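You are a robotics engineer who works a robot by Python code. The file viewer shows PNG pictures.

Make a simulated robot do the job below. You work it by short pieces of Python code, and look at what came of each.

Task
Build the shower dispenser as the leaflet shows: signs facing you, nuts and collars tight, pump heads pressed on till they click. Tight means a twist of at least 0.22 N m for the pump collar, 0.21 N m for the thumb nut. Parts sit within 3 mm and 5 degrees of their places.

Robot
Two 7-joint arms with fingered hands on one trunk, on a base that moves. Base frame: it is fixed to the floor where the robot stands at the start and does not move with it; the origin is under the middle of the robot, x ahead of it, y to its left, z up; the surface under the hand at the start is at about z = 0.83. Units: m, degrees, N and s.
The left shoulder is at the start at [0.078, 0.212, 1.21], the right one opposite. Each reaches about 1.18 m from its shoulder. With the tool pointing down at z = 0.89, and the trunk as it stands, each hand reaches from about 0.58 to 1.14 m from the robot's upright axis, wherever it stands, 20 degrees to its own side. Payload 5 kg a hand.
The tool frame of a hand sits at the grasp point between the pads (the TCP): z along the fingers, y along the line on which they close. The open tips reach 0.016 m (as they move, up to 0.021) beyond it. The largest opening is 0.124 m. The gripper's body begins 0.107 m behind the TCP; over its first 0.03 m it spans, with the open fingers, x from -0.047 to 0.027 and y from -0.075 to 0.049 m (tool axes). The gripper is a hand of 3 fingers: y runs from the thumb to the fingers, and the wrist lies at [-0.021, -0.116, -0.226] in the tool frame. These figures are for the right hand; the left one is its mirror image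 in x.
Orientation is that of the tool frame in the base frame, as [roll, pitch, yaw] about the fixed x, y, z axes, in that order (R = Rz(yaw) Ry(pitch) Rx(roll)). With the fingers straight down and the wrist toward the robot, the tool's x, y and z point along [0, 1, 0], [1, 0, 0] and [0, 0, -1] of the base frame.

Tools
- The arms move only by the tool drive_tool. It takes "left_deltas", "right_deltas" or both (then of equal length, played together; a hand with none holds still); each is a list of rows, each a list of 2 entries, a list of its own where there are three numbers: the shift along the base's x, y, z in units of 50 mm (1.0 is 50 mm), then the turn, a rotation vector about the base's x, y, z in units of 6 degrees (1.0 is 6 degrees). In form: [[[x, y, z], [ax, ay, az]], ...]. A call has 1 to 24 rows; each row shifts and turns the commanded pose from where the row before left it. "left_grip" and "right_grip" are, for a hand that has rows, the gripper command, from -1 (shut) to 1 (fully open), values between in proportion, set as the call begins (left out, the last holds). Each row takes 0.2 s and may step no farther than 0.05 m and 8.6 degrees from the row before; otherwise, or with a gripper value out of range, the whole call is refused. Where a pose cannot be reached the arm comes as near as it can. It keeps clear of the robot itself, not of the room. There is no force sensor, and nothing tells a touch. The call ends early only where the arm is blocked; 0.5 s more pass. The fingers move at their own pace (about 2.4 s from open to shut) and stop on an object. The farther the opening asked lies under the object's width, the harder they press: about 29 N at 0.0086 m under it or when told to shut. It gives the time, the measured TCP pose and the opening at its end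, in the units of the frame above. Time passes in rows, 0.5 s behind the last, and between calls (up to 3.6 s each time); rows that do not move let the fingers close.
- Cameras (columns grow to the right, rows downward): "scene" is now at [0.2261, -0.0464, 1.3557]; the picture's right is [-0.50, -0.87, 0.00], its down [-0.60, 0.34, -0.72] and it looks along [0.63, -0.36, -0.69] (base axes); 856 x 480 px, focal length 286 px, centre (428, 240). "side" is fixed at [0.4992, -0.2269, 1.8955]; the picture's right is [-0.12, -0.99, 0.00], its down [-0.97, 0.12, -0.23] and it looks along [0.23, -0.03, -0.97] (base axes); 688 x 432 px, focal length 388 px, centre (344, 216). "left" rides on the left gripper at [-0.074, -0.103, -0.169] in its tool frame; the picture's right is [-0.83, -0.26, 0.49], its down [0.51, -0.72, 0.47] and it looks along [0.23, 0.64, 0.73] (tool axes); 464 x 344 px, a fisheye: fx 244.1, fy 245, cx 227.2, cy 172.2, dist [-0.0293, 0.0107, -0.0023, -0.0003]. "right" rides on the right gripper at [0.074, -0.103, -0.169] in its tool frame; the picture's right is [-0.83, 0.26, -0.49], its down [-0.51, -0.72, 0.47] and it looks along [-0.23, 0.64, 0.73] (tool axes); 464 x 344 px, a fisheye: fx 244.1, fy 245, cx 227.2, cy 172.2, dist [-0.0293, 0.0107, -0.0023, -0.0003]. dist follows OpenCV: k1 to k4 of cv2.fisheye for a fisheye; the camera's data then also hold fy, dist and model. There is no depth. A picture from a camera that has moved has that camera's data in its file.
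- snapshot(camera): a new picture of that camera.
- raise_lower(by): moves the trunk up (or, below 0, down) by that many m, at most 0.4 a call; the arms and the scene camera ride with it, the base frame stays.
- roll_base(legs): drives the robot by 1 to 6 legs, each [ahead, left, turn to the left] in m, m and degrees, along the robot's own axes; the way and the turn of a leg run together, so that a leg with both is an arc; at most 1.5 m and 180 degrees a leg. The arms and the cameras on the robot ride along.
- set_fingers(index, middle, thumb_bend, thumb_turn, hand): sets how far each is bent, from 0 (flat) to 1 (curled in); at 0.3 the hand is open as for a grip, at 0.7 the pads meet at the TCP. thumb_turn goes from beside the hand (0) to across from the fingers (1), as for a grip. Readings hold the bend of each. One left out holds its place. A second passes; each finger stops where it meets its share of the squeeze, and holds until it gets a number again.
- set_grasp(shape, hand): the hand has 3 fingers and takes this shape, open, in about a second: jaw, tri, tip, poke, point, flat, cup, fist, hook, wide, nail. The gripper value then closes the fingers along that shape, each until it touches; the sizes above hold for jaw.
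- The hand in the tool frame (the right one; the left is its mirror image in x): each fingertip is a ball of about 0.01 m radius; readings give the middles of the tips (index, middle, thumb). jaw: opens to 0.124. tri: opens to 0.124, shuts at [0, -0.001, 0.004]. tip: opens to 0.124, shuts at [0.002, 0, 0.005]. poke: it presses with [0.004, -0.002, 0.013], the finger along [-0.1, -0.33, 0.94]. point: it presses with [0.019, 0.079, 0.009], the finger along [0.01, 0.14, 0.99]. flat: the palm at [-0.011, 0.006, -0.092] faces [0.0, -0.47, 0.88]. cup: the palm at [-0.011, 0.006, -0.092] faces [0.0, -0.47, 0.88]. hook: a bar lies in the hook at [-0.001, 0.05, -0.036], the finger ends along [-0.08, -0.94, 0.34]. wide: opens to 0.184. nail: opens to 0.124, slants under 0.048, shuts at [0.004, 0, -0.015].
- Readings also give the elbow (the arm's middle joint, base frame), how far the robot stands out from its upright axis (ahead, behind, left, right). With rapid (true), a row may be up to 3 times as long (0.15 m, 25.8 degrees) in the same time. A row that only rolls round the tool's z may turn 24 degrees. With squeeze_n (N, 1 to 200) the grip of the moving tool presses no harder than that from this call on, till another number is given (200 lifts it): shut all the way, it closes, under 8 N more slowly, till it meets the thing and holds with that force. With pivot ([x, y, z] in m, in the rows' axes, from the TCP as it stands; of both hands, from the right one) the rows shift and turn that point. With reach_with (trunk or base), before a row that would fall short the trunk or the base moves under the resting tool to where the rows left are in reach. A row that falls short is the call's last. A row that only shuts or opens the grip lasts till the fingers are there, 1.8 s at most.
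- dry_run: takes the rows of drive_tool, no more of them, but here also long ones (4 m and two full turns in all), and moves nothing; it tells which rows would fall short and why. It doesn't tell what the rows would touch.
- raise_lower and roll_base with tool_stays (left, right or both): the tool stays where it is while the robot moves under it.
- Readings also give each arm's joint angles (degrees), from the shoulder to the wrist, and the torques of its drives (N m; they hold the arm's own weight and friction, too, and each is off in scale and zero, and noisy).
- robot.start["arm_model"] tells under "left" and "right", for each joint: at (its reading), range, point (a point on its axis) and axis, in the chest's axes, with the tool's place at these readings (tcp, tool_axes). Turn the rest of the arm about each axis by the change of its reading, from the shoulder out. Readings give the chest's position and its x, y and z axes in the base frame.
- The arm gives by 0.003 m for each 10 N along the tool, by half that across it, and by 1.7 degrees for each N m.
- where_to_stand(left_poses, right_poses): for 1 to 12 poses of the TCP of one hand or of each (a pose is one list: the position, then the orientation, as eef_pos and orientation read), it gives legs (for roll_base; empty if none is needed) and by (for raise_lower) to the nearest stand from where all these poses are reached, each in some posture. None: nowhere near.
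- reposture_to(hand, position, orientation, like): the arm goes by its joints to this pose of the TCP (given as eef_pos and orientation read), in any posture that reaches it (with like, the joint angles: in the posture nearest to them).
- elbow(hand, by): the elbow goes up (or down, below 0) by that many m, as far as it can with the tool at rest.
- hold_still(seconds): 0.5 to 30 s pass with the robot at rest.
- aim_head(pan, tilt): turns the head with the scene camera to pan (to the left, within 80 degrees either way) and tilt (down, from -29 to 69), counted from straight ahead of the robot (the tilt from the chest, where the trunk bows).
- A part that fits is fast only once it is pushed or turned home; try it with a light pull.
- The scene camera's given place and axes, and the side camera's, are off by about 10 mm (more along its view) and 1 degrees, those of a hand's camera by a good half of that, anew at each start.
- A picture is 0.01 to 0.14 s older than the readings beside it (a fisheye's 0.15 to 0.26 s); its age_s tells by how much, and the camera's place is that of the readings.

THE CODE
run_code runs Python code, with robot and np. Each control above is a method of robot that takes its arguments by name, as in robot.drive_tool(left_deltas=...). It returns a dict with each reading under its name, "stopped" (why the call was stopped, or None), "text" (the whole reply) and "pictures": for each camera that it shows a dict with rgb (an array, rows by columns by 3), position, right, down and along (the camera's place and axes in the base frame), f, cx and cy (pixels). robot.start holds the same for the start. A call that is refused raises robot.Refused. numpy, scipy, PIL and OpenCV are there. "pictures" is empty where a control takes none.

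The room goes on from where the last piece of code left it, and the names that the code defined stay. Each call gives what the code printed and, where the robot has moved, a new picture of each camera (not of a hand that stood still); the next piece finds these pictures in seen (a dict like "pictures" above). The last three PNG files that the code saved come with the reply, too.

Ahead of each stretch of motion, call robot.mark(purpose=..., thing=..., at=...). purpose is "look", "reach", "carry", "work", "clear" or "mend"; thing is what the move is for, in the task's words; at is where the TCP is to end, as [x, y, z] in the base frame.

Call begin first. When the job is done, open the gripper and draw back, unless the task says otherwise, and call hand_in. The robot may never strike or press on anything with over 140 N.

Request:
begin()

```text
The code runs in /workdir/runs/start0.
clock: 0.0
left_eef_pos: [0.3077, 0.0742, 0.6838]
left_orientation: [165.2, 15.5, 98.8]
left_finger_gap: 0.1235
left_shape: jaw
left_bend: [0.3, 0.3, 0.3, 0.97]
left_fingertips: [[-0.0098, 0.0721, 0.0036], [0.0148, 0.0708, 0.0045], [-0.0001, -0.0718, 0.002]]
left_joint angles: [-30.7, -15.8, -9.4, 142.3, -0.2, -30.5, -0.4]
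left_joint torques: [-12.12, -2.94, -5.62, 18.68, 0.61, 2.01, -0.18]
left_elbow: [-0.301, 0.077, 0.95]
right_eef_pos: [0.5816, -0.3779, 1.1009]
right_orientation: [179.9, 0.0, 90.0]
right_finger_gap: 0.1238
right_shape: jaw
right_bend: [0.3, 0.3, 0.3, 0.97]
right_fingertips: [[0.01, 0.0704, 0.0033], [-0.0163, 0.0719, 0.0046], [0.0, -0.0717, 0.0024]]
right_joint angles: [65.0, 75.8, -12.1, 131.3, -109.6, 89.5, -137.3]
right_joint torques: [19.67, 31.69, 10.34, -1.72, -0.44, -0.37, 0.35]
right_elbow: [0.1765, -0.6735, 1.1289]
trunk travel left (down, up): [-0.405, 0.158]
robot x, y, heading: [-0.0019, 0.0003, -0.1]
stands out: [0.677, 0.385, 0.293, 0.766]
chest position: [0.0608, 0.0001, 1.2198]
chest axes: [[0.8718, 0.0, -0.4899], [0.0, 1.0, 0.0], [0.4899, 0.0, 0.8718]]
head pan, tilt: [-29.9, 43.6]
at 0 s; pictures: scene, right, left, side
```

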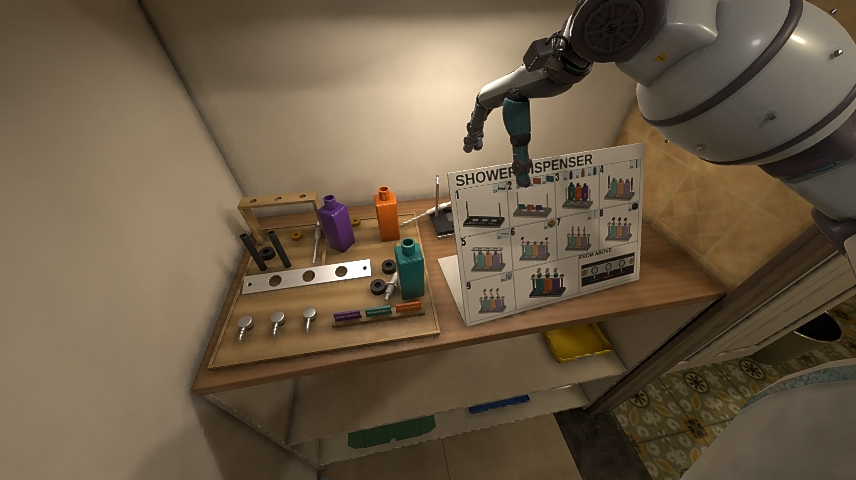

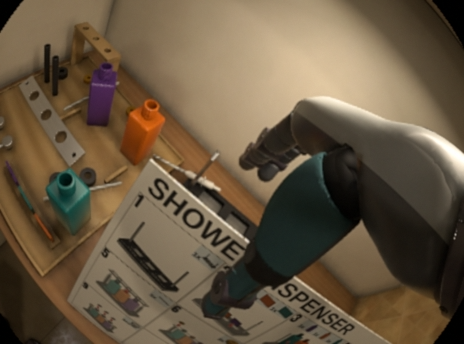

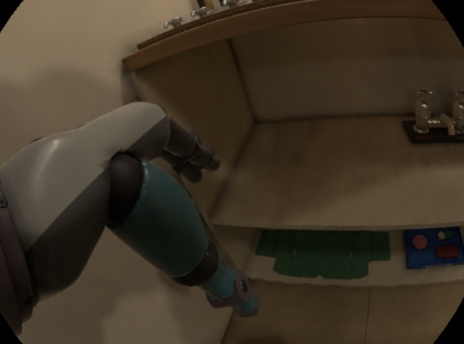

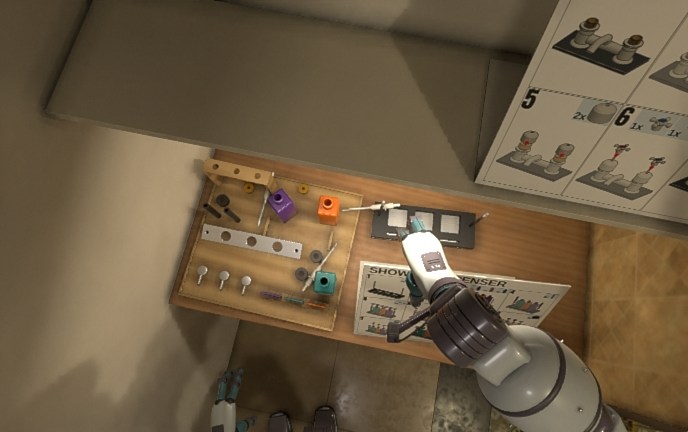

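```python
import numpy as np, cv2
from PIL import Image
print(robot.start.keys())
P=robot.start['pictures']
for k,v in P.items():
    print(k,{a:(b if a!='rgb' else b.shape) for a,b in v.items()})
def crop(pic,box,s,name):
    im=Image.fromarray(pic['rgb'] if isinstance(pic,dict) else pic).crop(box)
    im=im.resize((int(im.width*s),int(im.height*s)),Image.LANCZOS); im.save(name)
crop(P['scene'],(435,135,655,335),6,'a.png')
crop(P['scene'],(195,165,475,385),5,'b.png')
crop(P['side'],(165,140,505,345),4.5,'c.png')
print(robot.start['arm_model'])
```

```text
dict_keys(['stopped', 'text', 'clock', 'left_eef_pos', 'left_orientation', 'left_finger_gap', 'left_shape', 'left_bend', 'left_fingertips', 'left_joint angles', 'left_joint torques', 'left_elbow', 'right_eef_pos', 'right_orientation', 'right_finger_gap', 'right_shape', 'right_bend', 'right_fingertips', 'right_joint angles', 'right_joint torques', 'right_elbow', 'trunk travel left (down, up)', 'robot x, y, heading', 'stands out', 'chest position', 'chest axes', 'head pan, tilt', 'pictures', 'arm_model'])
scene {'position': array([ 0.2261, -0.0464,  1.3557]), 'right': array([-0.4979, -0.8672,  0.    ]), 'down': array([-0.5985,  0.3436, -0.7237]), 'along': array([ 0.6277, -0.3603, -0.6901]), 'f': 286.0, 'cx': 428.0, 'cy': 240.0, 'age_s': 0.032, 'rgb': (480, 856, 3)}
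right {'position': array([ 0.477 , -0.3046,  1.2689]), 'right': array([ 0.2613, -0.8305,  0.4919]), 'down': array([-0.7211, -0.5067, -0.4724]), 'along': array([ 0.6417, -0.2313, -0.7313]), 'f': 244.1, 'cx': 227.2, 'cy': 172.2, 'fy': 245.0, 'dist': array([-0.0293,  0.0107, -0.0023, -0.0003]), 'model': 'fisheye', 'age_s': 0.178, 'rgb': (344, 464, 3)}
left {'position': array([0.1719, 0.0173, 0.8357]), 'right': array([ 0.0189, -0.9536, -0.3004]), 'down': array([-0.6182,  0.225 , -0.7531]), 'along': array([ 0.7858,  0.1999, -0.5852]), 'f': 244.1, 'cx': 227.2, 'cy': 172.2, 'fy': 245.0, 'dist': array([-0.0293,  0.0107, -0.0023, -0.0003]), 'model': 'fisheye', 'age_s': 0.204, 'rgb': (344, 464, 3)}
side {'position': array([ 0.4992, -0.2269,  1.8955]), 'right': array([-0.1246, -0.9922,  0.    ]), 'down': array([-0.9663,  0.1213, -0.2272]), 'along': array([ 0.2254, -0.0283, -0.9738]), 'f': 388.4, 'cx': 344.0, 'cy': 216.0, 'age_s': 0.019, 'rgb': (432, 688, 3)}
{'left': {'at': [-30.72, -15.79, -9.43, 142.34, -0.19, -30.51, -0.38], 'range': [[-66.0, 170.0], [-23.0, 147.0], [-147.0, 147.0], [2.0, 144.0], [-164.0, 164.0], [-115.0, 115.0], [-172.0, 172.0]], 'point': [[0.02, 0.128, 0.0], [0.02, 0.2117, 0.0], [-0.0506, 0.1727, -0.1187], [-0.1839, 0.0759, -0.4125], [-0.0398, 0.0823, -0.3915], [0.2369, 0.1181, -0.2803], [0.2914, 0.1157, -0.2872]], 'axis': [[0.0, -1.0, 0.0], [0.8597, 0.0, -0.5108], [0.4915, 0.2721, 0.8273], [-0.0037, -0.9493, 0.3144], [-0.9212, -0.1191, -0.3705], [-0.0024, -0.9503, 0.3115], [-0.9912, 0.0435, 0.1251]], 'slides': [False, False, False, False, False, False, False], 'tcp': [0.4786, 0.0738, -0.3458], 'tool_axes': [[0.0033, 0.9523, -0.3052], [0.7023, 0.2151, 0.6787], [0.7119, -0.2166, -0.668]]}, 'right': {'at': [64.97, 75.85, -12.14, 131.29, -109.56, 89.46, -137.27],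 'range': [[-66.0, 170.0], [-23.0, 147.0], [-147.0, 147.0], [2.0, 144.0], [-164.0, 164.0], [-115.0, 115.0], [-172.0, 172.0]], 'point': [[0.02, -0.1279, 0.0], [0.02, -0.2117, 0.0], [0.0518, -0.3509, -0.0149], [0.1474, -0.6738, -0.0208], [0.2105, -0.6028, 0.0899], [0.3016, -0.3991, 0.2908], [0.352, -0.3991, 0.2688]], 'axis': [[0.0, -1.0, 0.0], [-0.4231, 0.0, -0.9061], [0.2215, -0.9696, -0.1035], [-0.7699, -0.239, 0.5916], [0.3034, 0.6785, 0.669], [-0.2711, 0.7345, -0.622], [0.9163, -0.0009, -0.4005]], 'slides': [False, False, False, False, False, False, False], 'tcp': [0.5132, -0.3779, 0.1511], 'tool_axes': [[0.0008, 1.0, -0.0004], [0.8713, -0.0005, 0.4908], [0.4908, -0.0008, -0.8713]]}}
at 0 s; pictures: a.png, b.png, c.png
```

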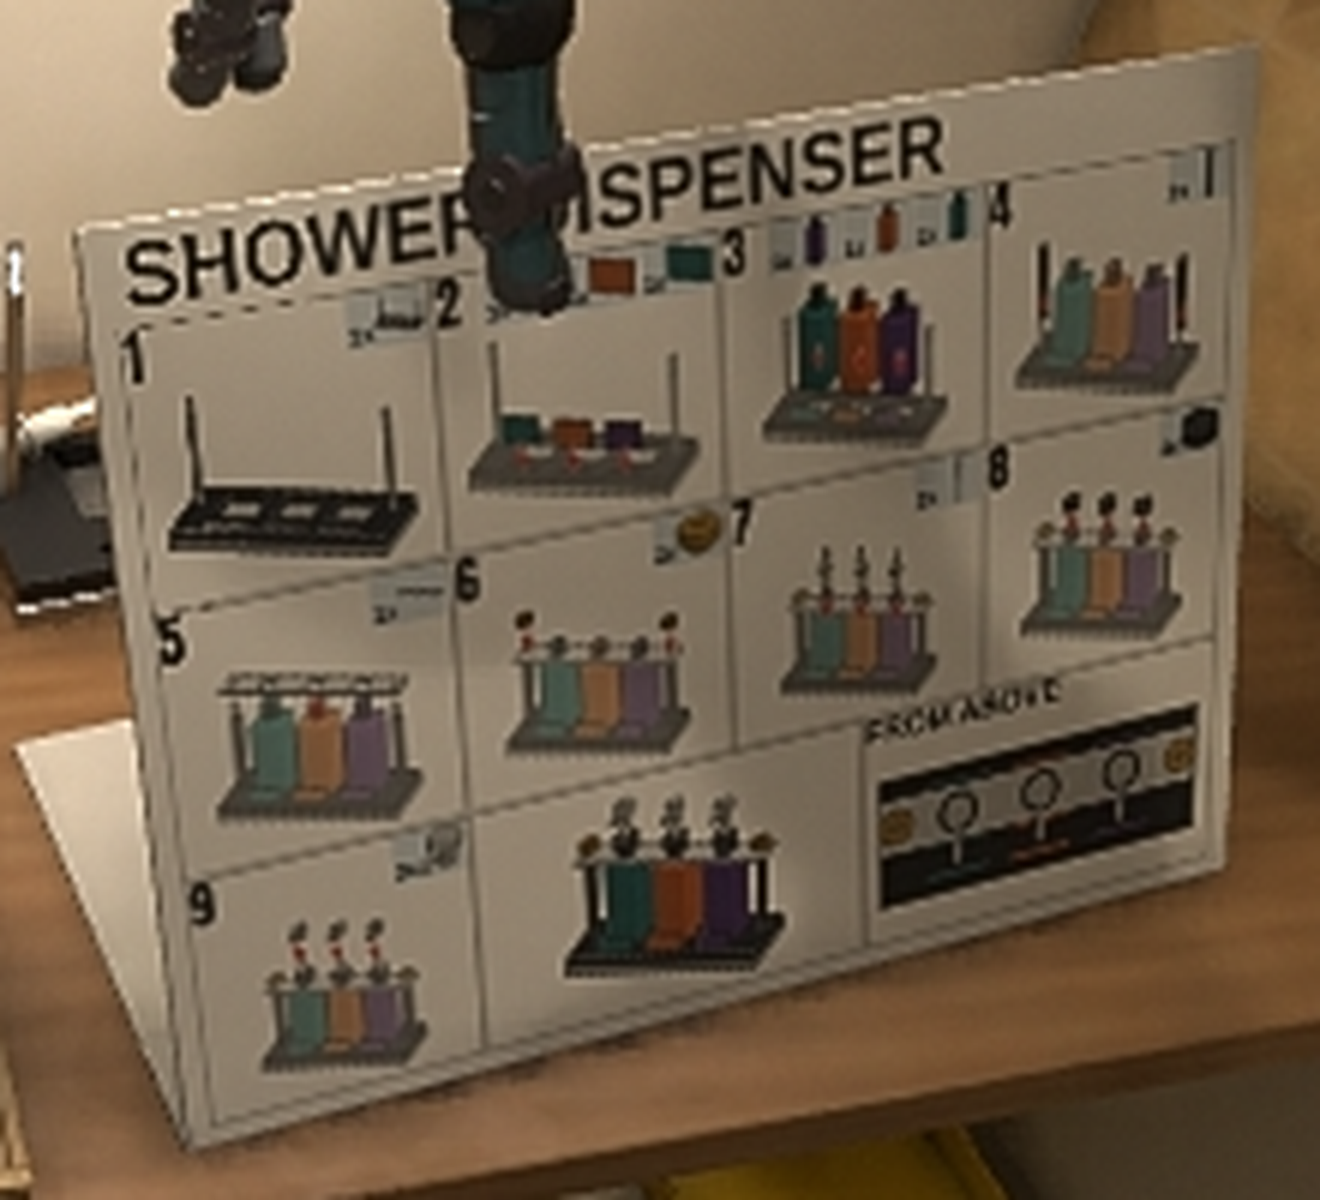

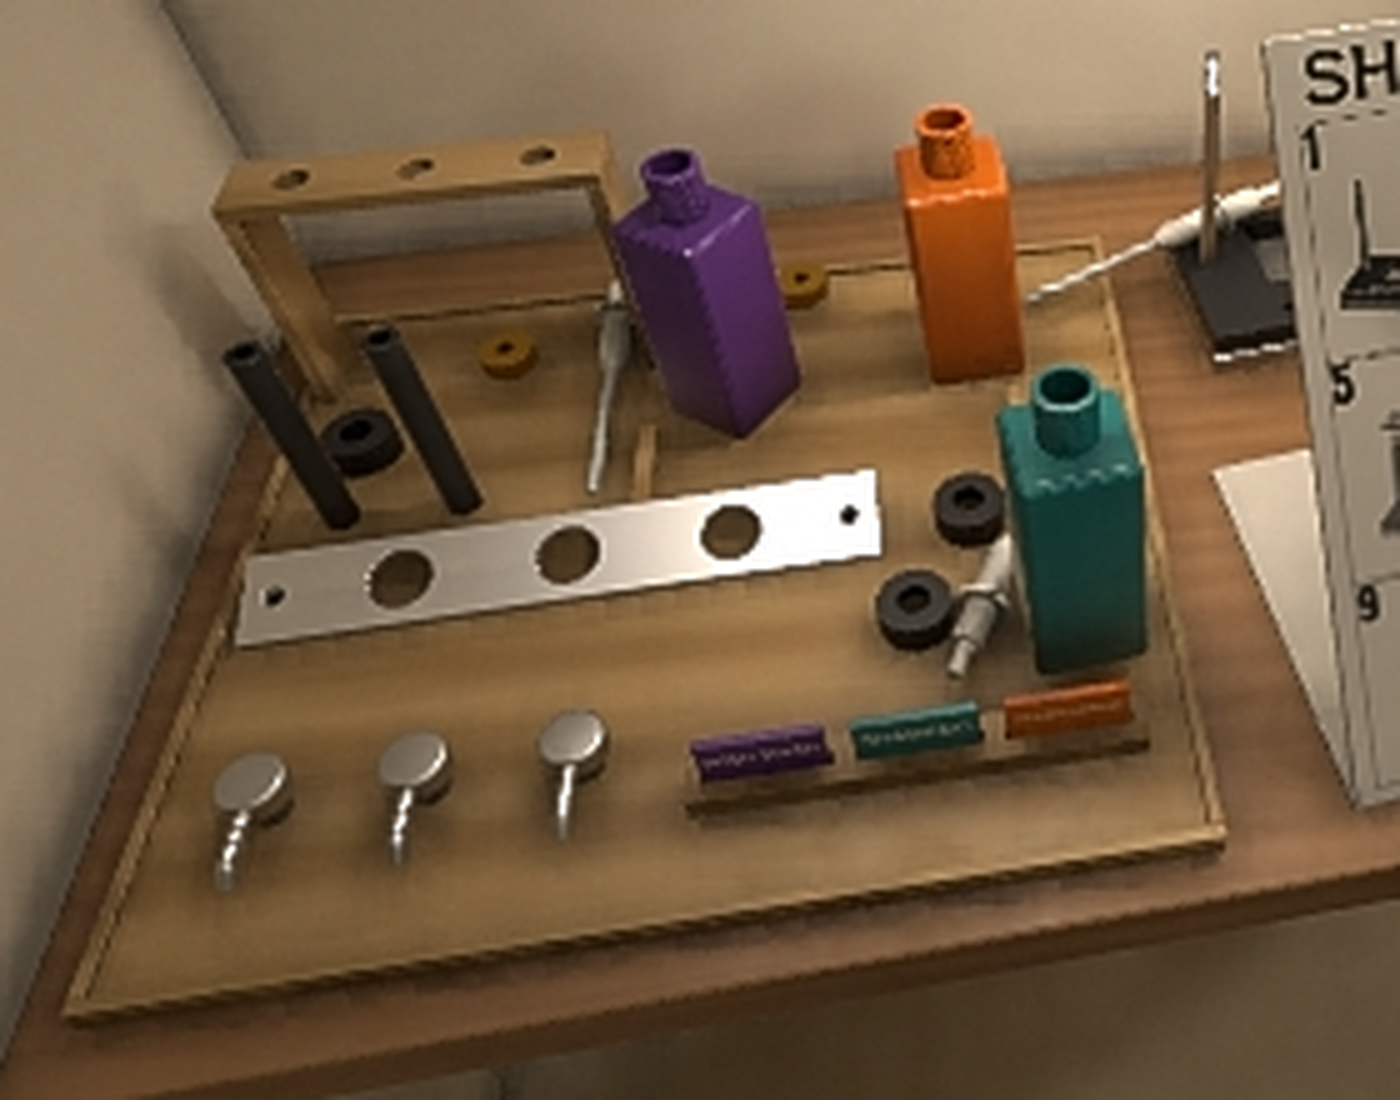

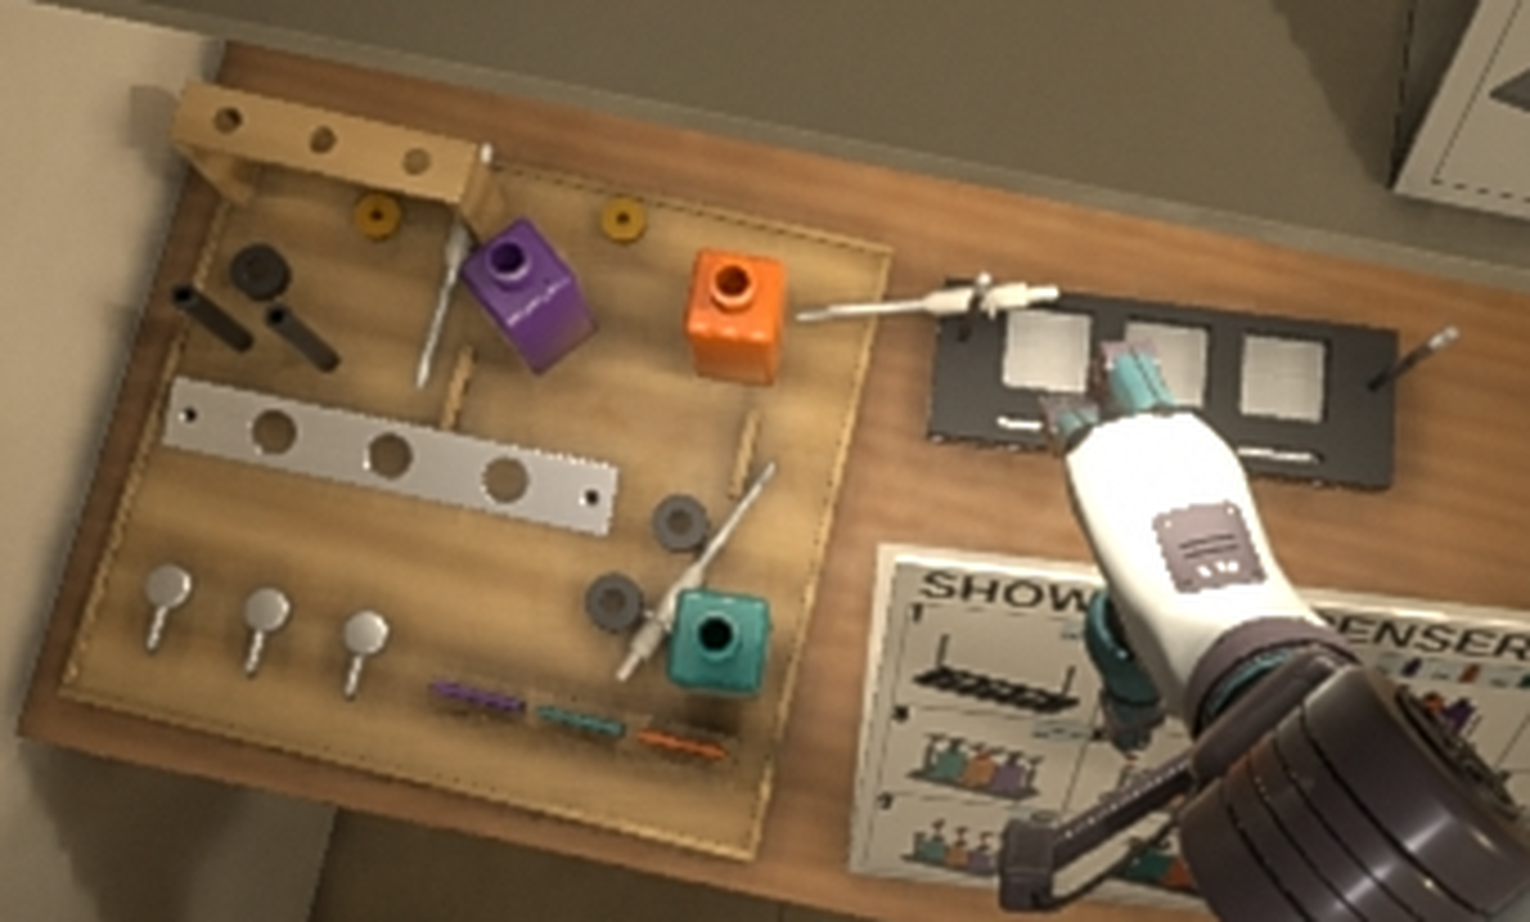

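```python
from scipy.spatial.transform import Rotation as Rot
from scipy.optimize import least_squares
np.set_printoptions(precision=4,suppress=True,linewidth=150)
def camR(c):
    M=np.array([c['right'],c['down'],c['along']]).T
    U,S,Vt=np.linalg.svd(M); return U@Vt
def ray(c,uv):
    u,v=uv
    if c.get('model')=='fisheye':
        x=(u-c['cx'])/c['f']; y=(v-c['cy'])/c['fy']; td=np.hypot(x,y); t=td; k=c['dist']
        for i in range(20):
            t=td/(1+k[0]*t**2+k[1]*t**4+k[2]*t**6+k[3]*t**8)
        d=np.array([x/max(td,1e-9)*np.sin(t),y/max(td,1e-9)*np.sin(t),np.cos(t)])
    else:
        d=np.array([(u-c['cx'])/c['f'],(v-c['cy'])/c['f'],1.]); d/=np.linalg.norm(d)
    return np.array(c['position'],float),camR(c)@d
def proj(c,p):
    p=np.asarray(p,float); q=(p-c['position'])@camR(c)
    x,y,z=q[...,0],q[...,1],q[...,2]
    if c.get('model')=='fisheye':
        r=np.hypot(x,y); t=np.arctan2(r,z); k=c['dist']
        td=t*(1+k[0]*t**2+k[1]*t**4+k[2]*t**6+k[3]*t**8)
        return np.stack([c['cx']+c['f']*td*x/np.maximum(r,1e-9),c['cy']+c['fy']*td*y/np.maximum(r,1e-9)],-1)
    return np.stack([c['cx']+c['f']*x/z,c['cy']+c['f']*y/z],-1)
def onz(c,uv,z):
    o,d=ray(c,uv); return o+d*(z-o[2])/d[2]
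def tri(*obs):
    A=np.zeros((3,3));b=np.zeros(3)
    for c,uv in obs:
        o,d=ray(c,uv); M=np.eye(3)-np.outer(d,d); A+=M;b+=M@o
    p=np.linalg.solve(A,b)
    return p,[np.round(proj(c,p)-uv,1) for c,uv in obs]
S0=P['scene'];D0=P['side'];R0=P['right']
fb=lambda x,y:(195+x/5-.5,165+y/5-.5)
fc=lambda x,y:(165+x/4.5-.5,140+y/4.5-.5)
fa=lambda x,y:(435+x/6-.5,135+y/6-.5)
pts={'tray FL':((66,1018),(62,690)),'tray FR':((1224,835),(752,855)),'tray BR':((1098,238),(890,250)),
'teal top':((1066,383),(716,634)),'orange top':((943,120),(732,281)),'purple top':((671,165),(507,259)),
'nut1':((507,348),(378,215)),'nut2':((802,278),(623,218)),'colA':((361,430),(259,268)),'colB':((968,497),(680,521)),'colC':((913,597),(613,602)),
'sp1top':((243,354),(183,295)),'sp2top':((381,337),(277,317)),'plate hL':((274,596),(189,414)),'plate hR':((849,515),(592,497)),
'plate h2':((568,554),(390,455)),'head1':((251,783),(168,585)),'head2':((414,760),(267,608)),'head3':((573,738),(366,632)),
'rack h1':((291,179),(228,120)),'rack h3':((538,155),(416,160)),'studL top':((1213,56),(984,278)),'leaf TL':((1265,38),(880,546)),'leaf BL':((1357,808),(851,870)),
'base FL':((1217,357),(929,438)),'pump3 tip':((1028,300),(798,317)),'pump1 tip':((592,491),(421,386)),'pump2 top':((955,675),(622,678))}
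for k,(a,b) in pts.items():
    print(k,*tri((S0,fb(*a)),(D0,fc(*b))))
```

```text
tray FL [0.588  0.1872 0.8645] [array([-6.9,  2. ]), array([ 3.8, -0.6])]
tray FR [ 0.4452 -0.1918  0.8753] [array([-2. , -0.1]), array([1.3, 0.7])]
tray BR [ 0.7866 -0.3183  0.8693] [array([-1.8, -0.1]), array([1.7, 0.7])]
teal top [ 0.5602 -0.1921  1.0078] [array([-2.4, -0.1]), array([1.8, 0.7])]
orange top [ 0.7426 -0.2223  1.0025] [array([-2.5, -0.1]), array([2.2, 0.7])]
purple top [ 0.7697 -0.107   1.0023] [array([-3.5, -0.1]), array([2.9, 0.6])]
nut1 [ 0.8452 -0.0153  0.8783] [array([-3.6,  0.1]), array([3. , 0.4])]
nut2 [ 0.8241 -0.1615  0.8785] [array([-2.8, -0. ]), array([2.5, 0.6])]
colA [0.8212 0.057  0.8781] [array([-4.5,  0.3]), array([3.5, 0.2])]
colB [ 0.6358 -0.1743  0.8836] [array([-2.4, -0. ]), array([1.9, 0.6])]
colC [ 0.594  -0.1314  0.8868] [array([-2.6,  0. ]), array([1.9, 0.6])]
sp1top [0.784  0.0749 0.9644] [array([-5.1,  0.2]), array([3.7, 0. ])]
sp2top [0.7641 0.024  0.9666] [array([-4.7,  0.1]), array([3.5, 0.2])]
plate hL [0.7377 0.1035 0.8757] [array([-5.2,  0.6]), array([ 3.7, -0. ])]
plate hR [ 0.657  -0.1253  0.8783] [array([-2.8,  0. ]), array([2.2, 0.6])]
plate h2 [ 0.6972 -0.0112  0.8774] [array([-3.7,  0.3]), array([2.8, 0.3])]
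head1 [0.6371 0.1169 0.8854] [array([-5.8,  1.1]), array([ 3.7, -0.2])]
head2 [0.6163 0.0619 0.8868] [array([-4.9,  0.8]), array([3.3, 0. ])]
head3 [0.595  0.0072 0.8885] [array([-4.2,  0.5]), array([2.9, 0.3])]
rack h1 [0.8755 0.0404 0.9817] [array([-4.4, -0. ]), array([3.5, 0.2])]
rack h3 [ 0.8386 -0.0601  0.9821] [array([-3.6, -0.1]), array([3.1, 0.4])]
studL top [ 0.7274 -0.3535  1.0033] [array([-1.9, -0.1]), array([1.7, 0.8])]
leaf TL [ 0.5798 -0.2772  1.11  ] [array([-5. , -0.3]), array([3.7, 1.9])]
leaf BL [ 0.4311 -0.2441  0.87  ] [array([-0.8, -0.1]), array([0.5, 0.3])]
base FL [ 0.6682 -0.3241  0.8726] [array([-1.5, -0.1]), array([1.3, 0.6])]
pump3 tip [ 0.7495 -0.2577  0.8778] [array([-2.2, -0.1]), array([2. , 0.7])]
pump1 tip [ 0.7388 -0.0297  0.8675] [array([-3.1,  0.2]), array([2.5, 0.3])]
pump2 top [ 0.551  -0.1316  0.8858] [array([-2.4,  0. ]), array([1.8, 0.6])]
at 0 s; pictures: none, as the robot has not moved
```

```python
robot.mark(purpose="look",thing="shelf and walls round the work place",at=[0.5816,-0.3779,1.1009])
r=robot.aim_head(pan=-12,tilt=20)
print(r['text'])
S1=robot.snapshot(camera='scene')['pictures']['scene']
print({a:b for a,b in S1.items() if a!='rgb'})
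```

```text
clock: 1.3
left_eef_pos: [0.3077, 0.0742, 0.6838]
left_orientation: [165.2, 15.5, 98.8]
left_finger_gap: 0.1235
left_shape: jaw
left_bend: [0.3, 0.3, 0.3, 0.97]
left_fingertips: [[-0.0098, 0.0721, 0.0036], [0.0148, 0.0708, 0.0045], [-0.0001, -0.0718, 0.002]]
left_joint angles: [-30.7, -15.8, -9.4, 142.3, -0.2, -30.5, -0.4]
left_joint torques: [-11.97, -3.07, -5.7, 18.48, 0.59, 2.04, -0.21]
left_elbow: [-0.301, 0.077, 0.95]
right_eef_pos: [0.5816, -0.3778, 1.1009]
right_orientation: [179.9, 0.0, 90.0]
right_finger_gap: 0.1238
right_shape: jaw
right_bend: [0.3, 0.3, 0.3, 0.97]
right_fingertips: [[0.01, 0.0704, 0.0033], [-0.0163, 0.0719, 0.0046], [0.0, -0.0717, 0.0024]]
right_joint angles: [65.0, 75.8, -12.1, 131.3, -109.6, 89.5, -137.3]
right_joint torques: [19.93, 31.63, 10.05, -1.7, -0.46, -0.47, 0.36]
right_elbow: [0.1765, -0.6735, 1.1289]
trunk travel left (down, up): [-0.405, 0.158]
robot x, y, heading: [-0.0019, 0.0003, -0.1]
stands out: [0.677, 0.385, 0.293, 0.766]
chest position: [0.0608, 0.0001, 1.2198]
chest axes: [[0.8718, 0.0, -0.4899], [0.0, 1.0, 0.0], [0.4899, 0.0, 0.8718]]
head pan, tilt: [-11.9, 20.0]
{'position': array([ 0.2501, -0.0221,  1.3978]), 'right': array([-0.2065, -0.9785,  0.    ]), 'down': array([-0.3339,  0.0704, -0.94  ]), 'along': array([ 0.9197, -0.1941, -0.3412]), 'f': 286.0, 'cx': 428.0, 'cy': 240.0, 'age_s': 0.035}
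at 1 s; pictures: scene, side
```

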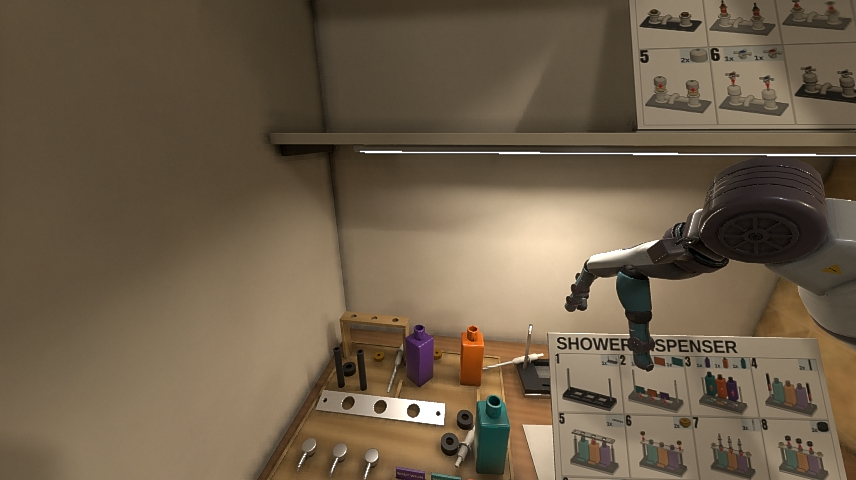

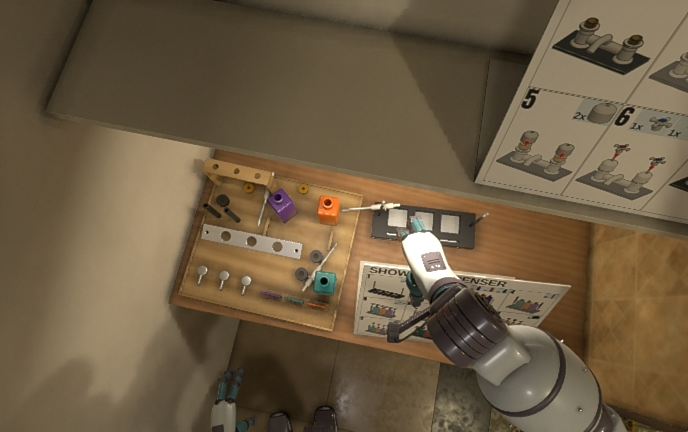

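```python
from PIL import ImageDraw
def avg(cam,n=6):
    ps=[robot.snapshot(camera=cam)['pictures'][cam] for i in range(n)]
    p=dict(ps[-1]); p['rgb']=np.clip(np.mean([q['rgb'].astype(float) for q in ps],0)+.5,0,255).astype(np.uint8); return p
def zoom(pic,box,s,name=None,pts=None,gain=1.0,gamma=1.0,step=10,lines=None):
    a=pic['rgb'] if isinstance(pic,dict) else pic
    a=np.clip(255*(a/255.*gain)**gamma,0,255).astype(np.uint8)
    x0,y0,x1,y1=[int(t) for t in box]
    im=Image.fromarray(a).crop((x0,y0,x1,y1)); im=im.resize((int(im.width*s),int(im.height*s)),Image.BICUBIC)
    d=ImageDraw.Draw(im)
    T=lambda u,v:((u-x0+.5)*s,(v-y0+.5)*s)
    for u in range((x0//step+1)*step,x1,step):
        X=T(u,0)[0]; d.line([X,0,X,8],fill=(255,255,0)); d.text((X-8,9),str(u),fill=(255,255,0))
    for v in range((y0//step+1)*step,y1,step):
        Y=T(0,v)[1]; d.line([0,Y,8,Y],fill=(255,255,0)); d.text((10,Y-5),str(v),fill=(255,255,0))
    if lines is not None:
        for L in lines: d.line([T(*p) for p in L],fill=(0,255,0))
    if pts is not None:
        for p in pts:
            X,Y=T(*p); d.line([X-5,Y,X+5,Y],fill=(255,0,0)); d.line([X,Y-5,X,Y+5],fill=(255,0,0))
    if name: im.save(name)
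    return im
S1=avg('scene');D0=avg('side');R0=avg('right')
def TR(r,h='right'):
    return np.array(r[h+'_eef_pos'],float),Rot.from_euler('xyz',r[h+'_orientation'],degrees=True).as_matrix()
def tips(r,h='right'):
    p,R=TR(r,h); return p+np.array(r[h+'_fingertips'])@R.T
print(tri((S1,(270,135)),(D0,(47,113))), tri((S1,(637,130)),(D0,(474,183))))
zoom(S1,(460,240,740,420),5,'a.png',pts=proj(S1,tips(r)),gamma=.7)
zoom(R0,(0,0,464,344),3,'b.png',pts=proj(R0,tips(r)),gamma=.7,step=20)
zoom(D0,(335,185,505,345),8,'c.png',pts=proj(D0,tips(r)),gamma=.8)
```

```text
(array([0.8093, 0.1399, 1.4034]), [array([-4.9, -2.4]), array([ 6.8, -0.4])]) (array([ 0.6337, -0.4187,  1.4063]), [array([-2.1,  0.1]), array([1.6, 1.1])])
at 1 s; pictures: a.png, b.png, c.png
```

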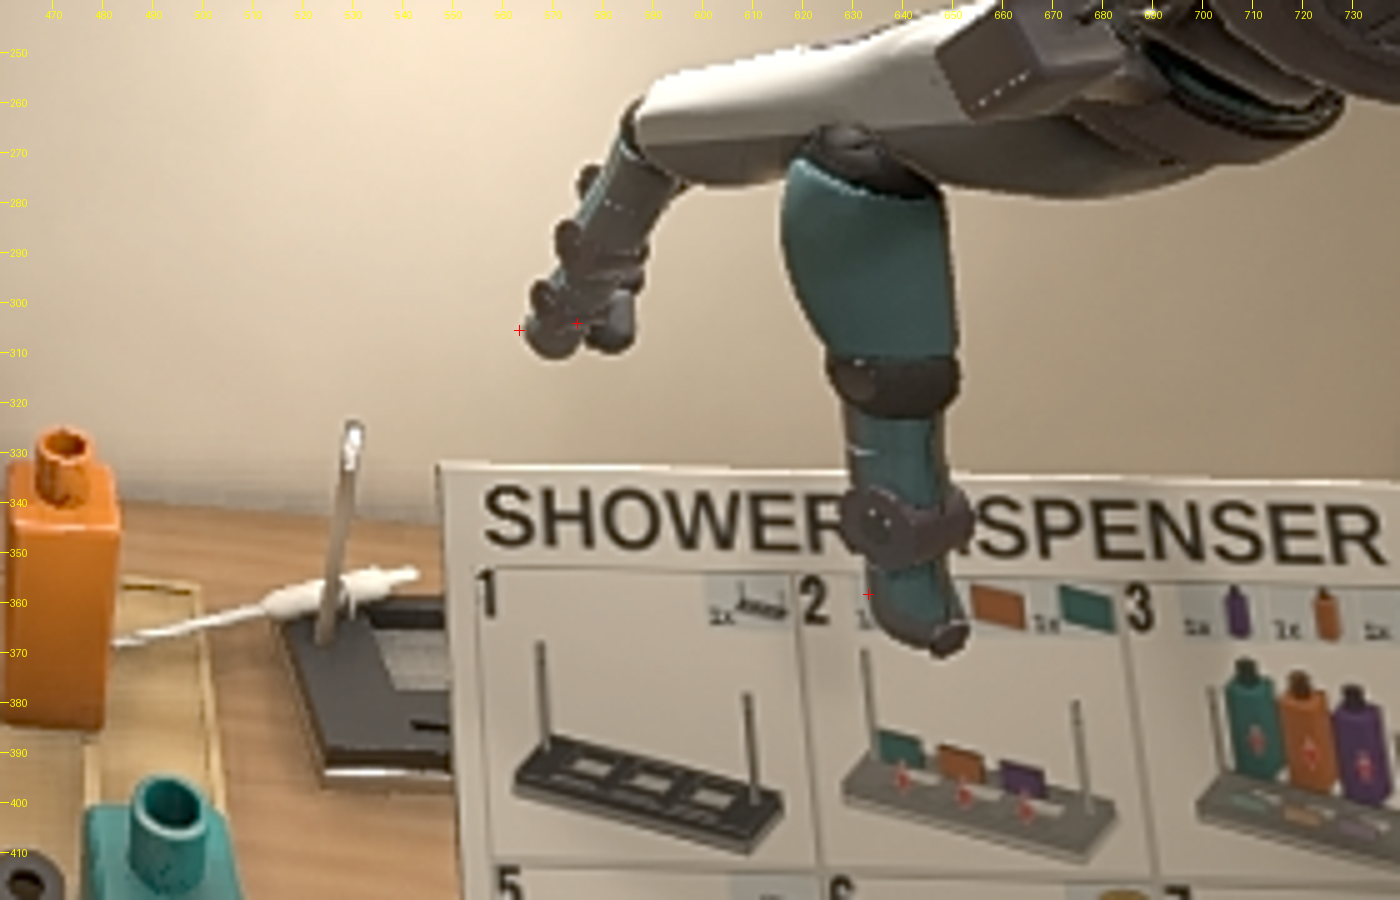

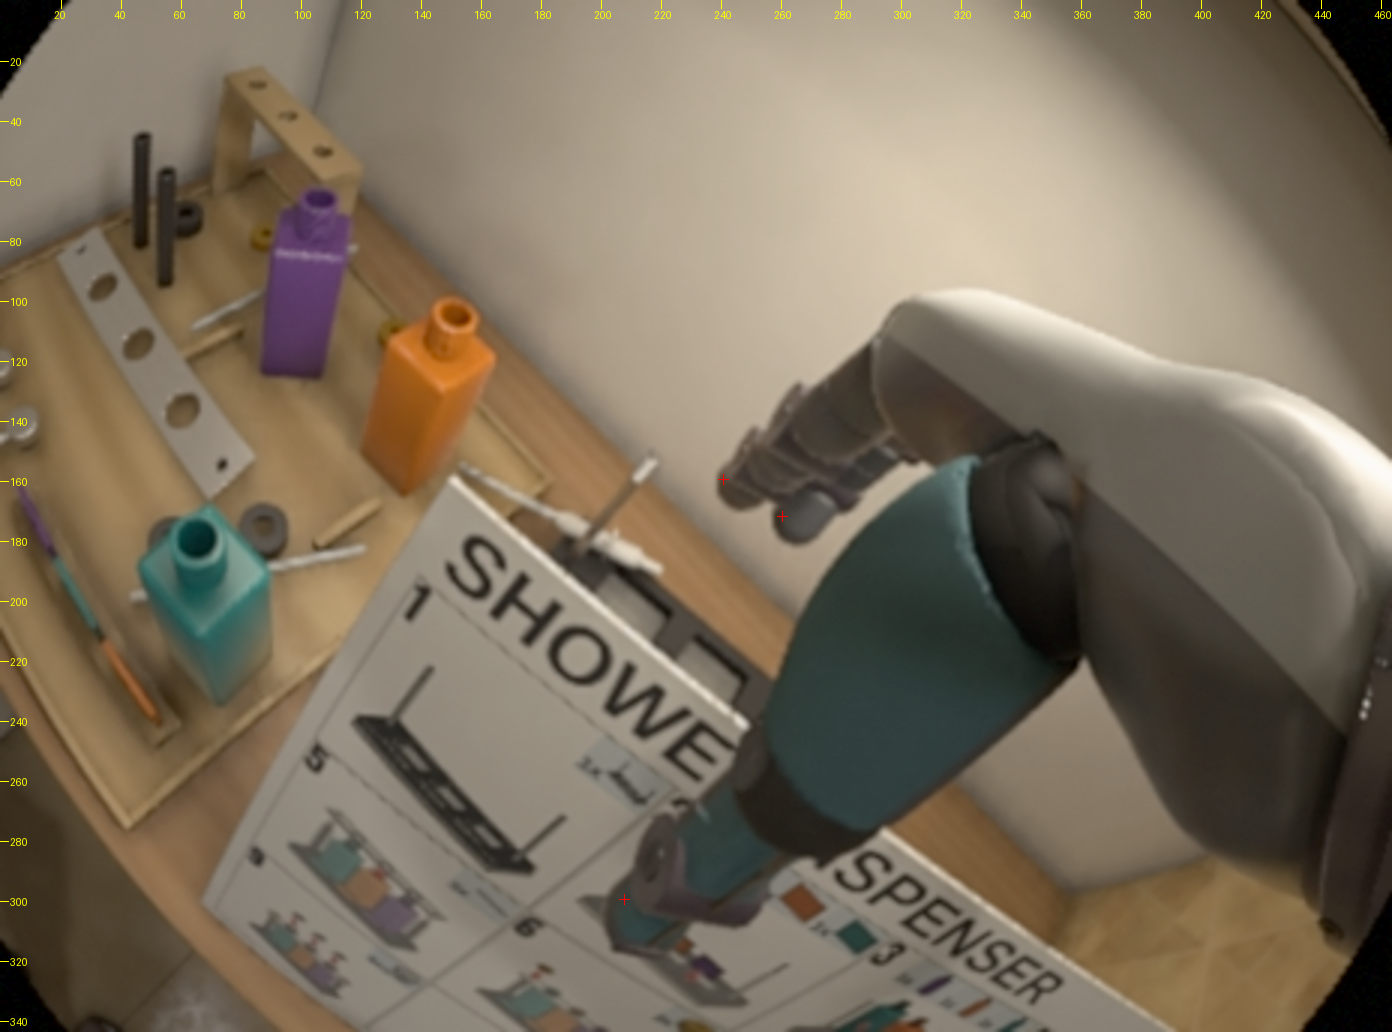

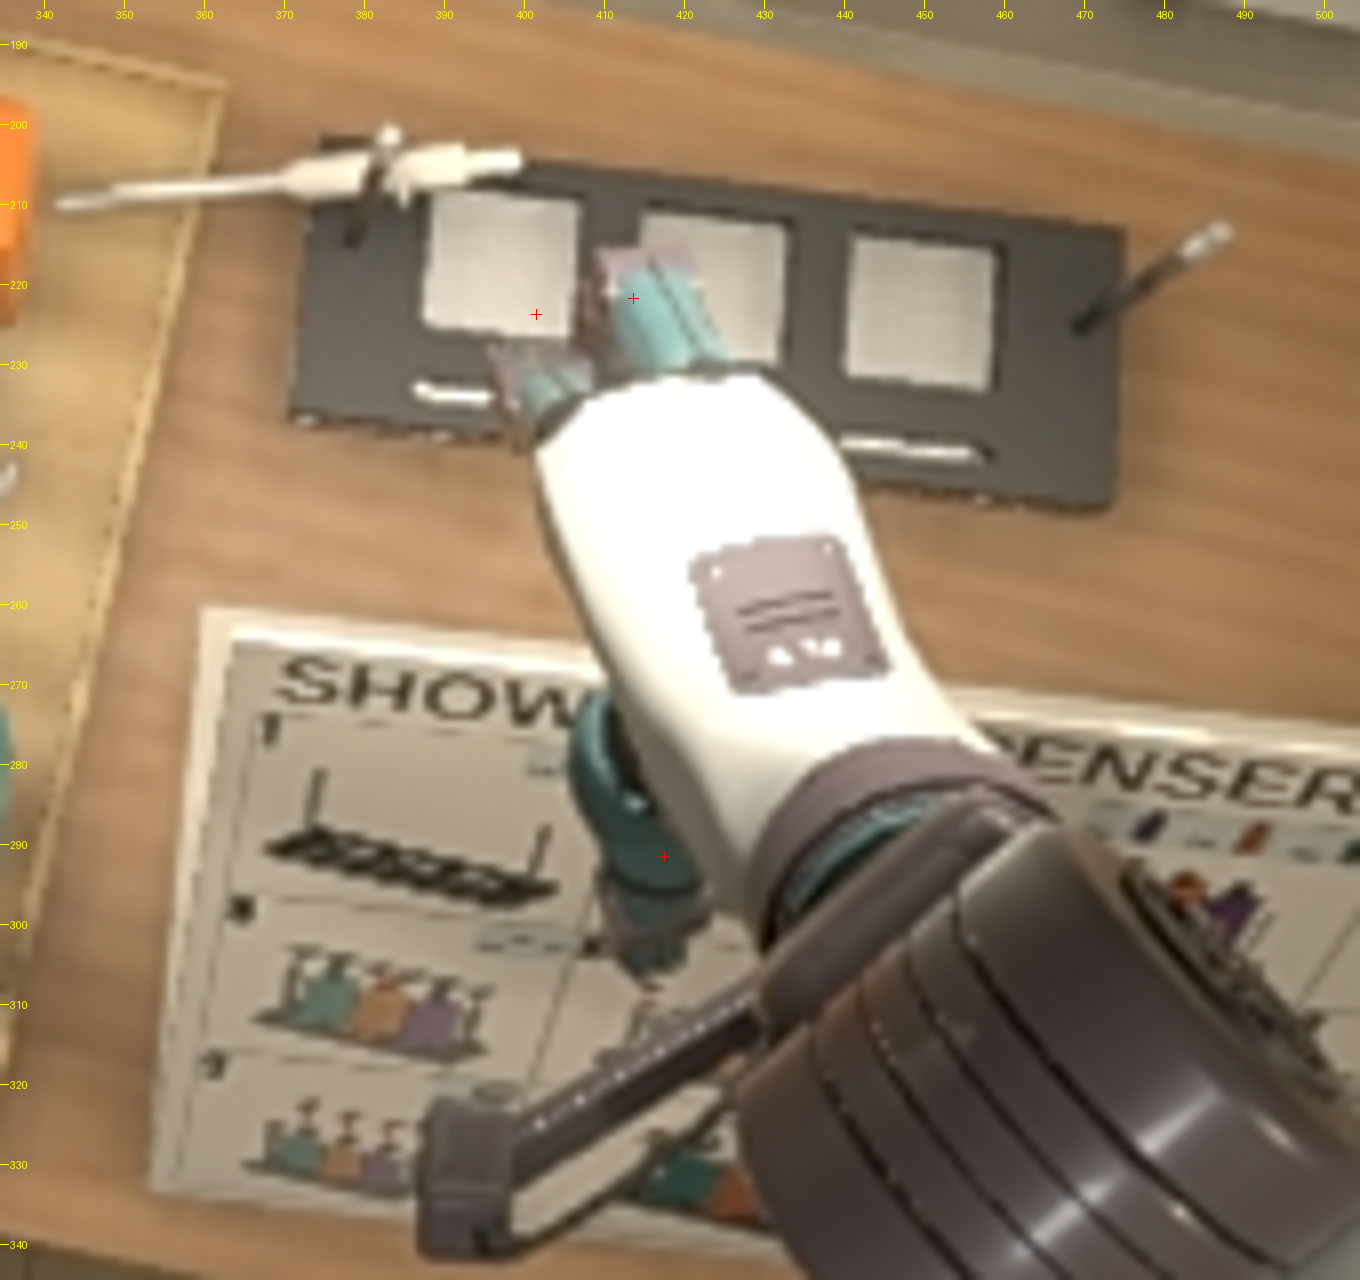

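```python
zoom(S1,(290,305,540,480),6,'a.png',gamma=.75)
zoom(R0,(0,10,230,310),5,'b.png',gamma=.7)
zoom(D0,(165,150,375,340),7,'c.png',gamma=.8)
```

```text
at 1 s; pictures: a.png, b.png, c.png
```

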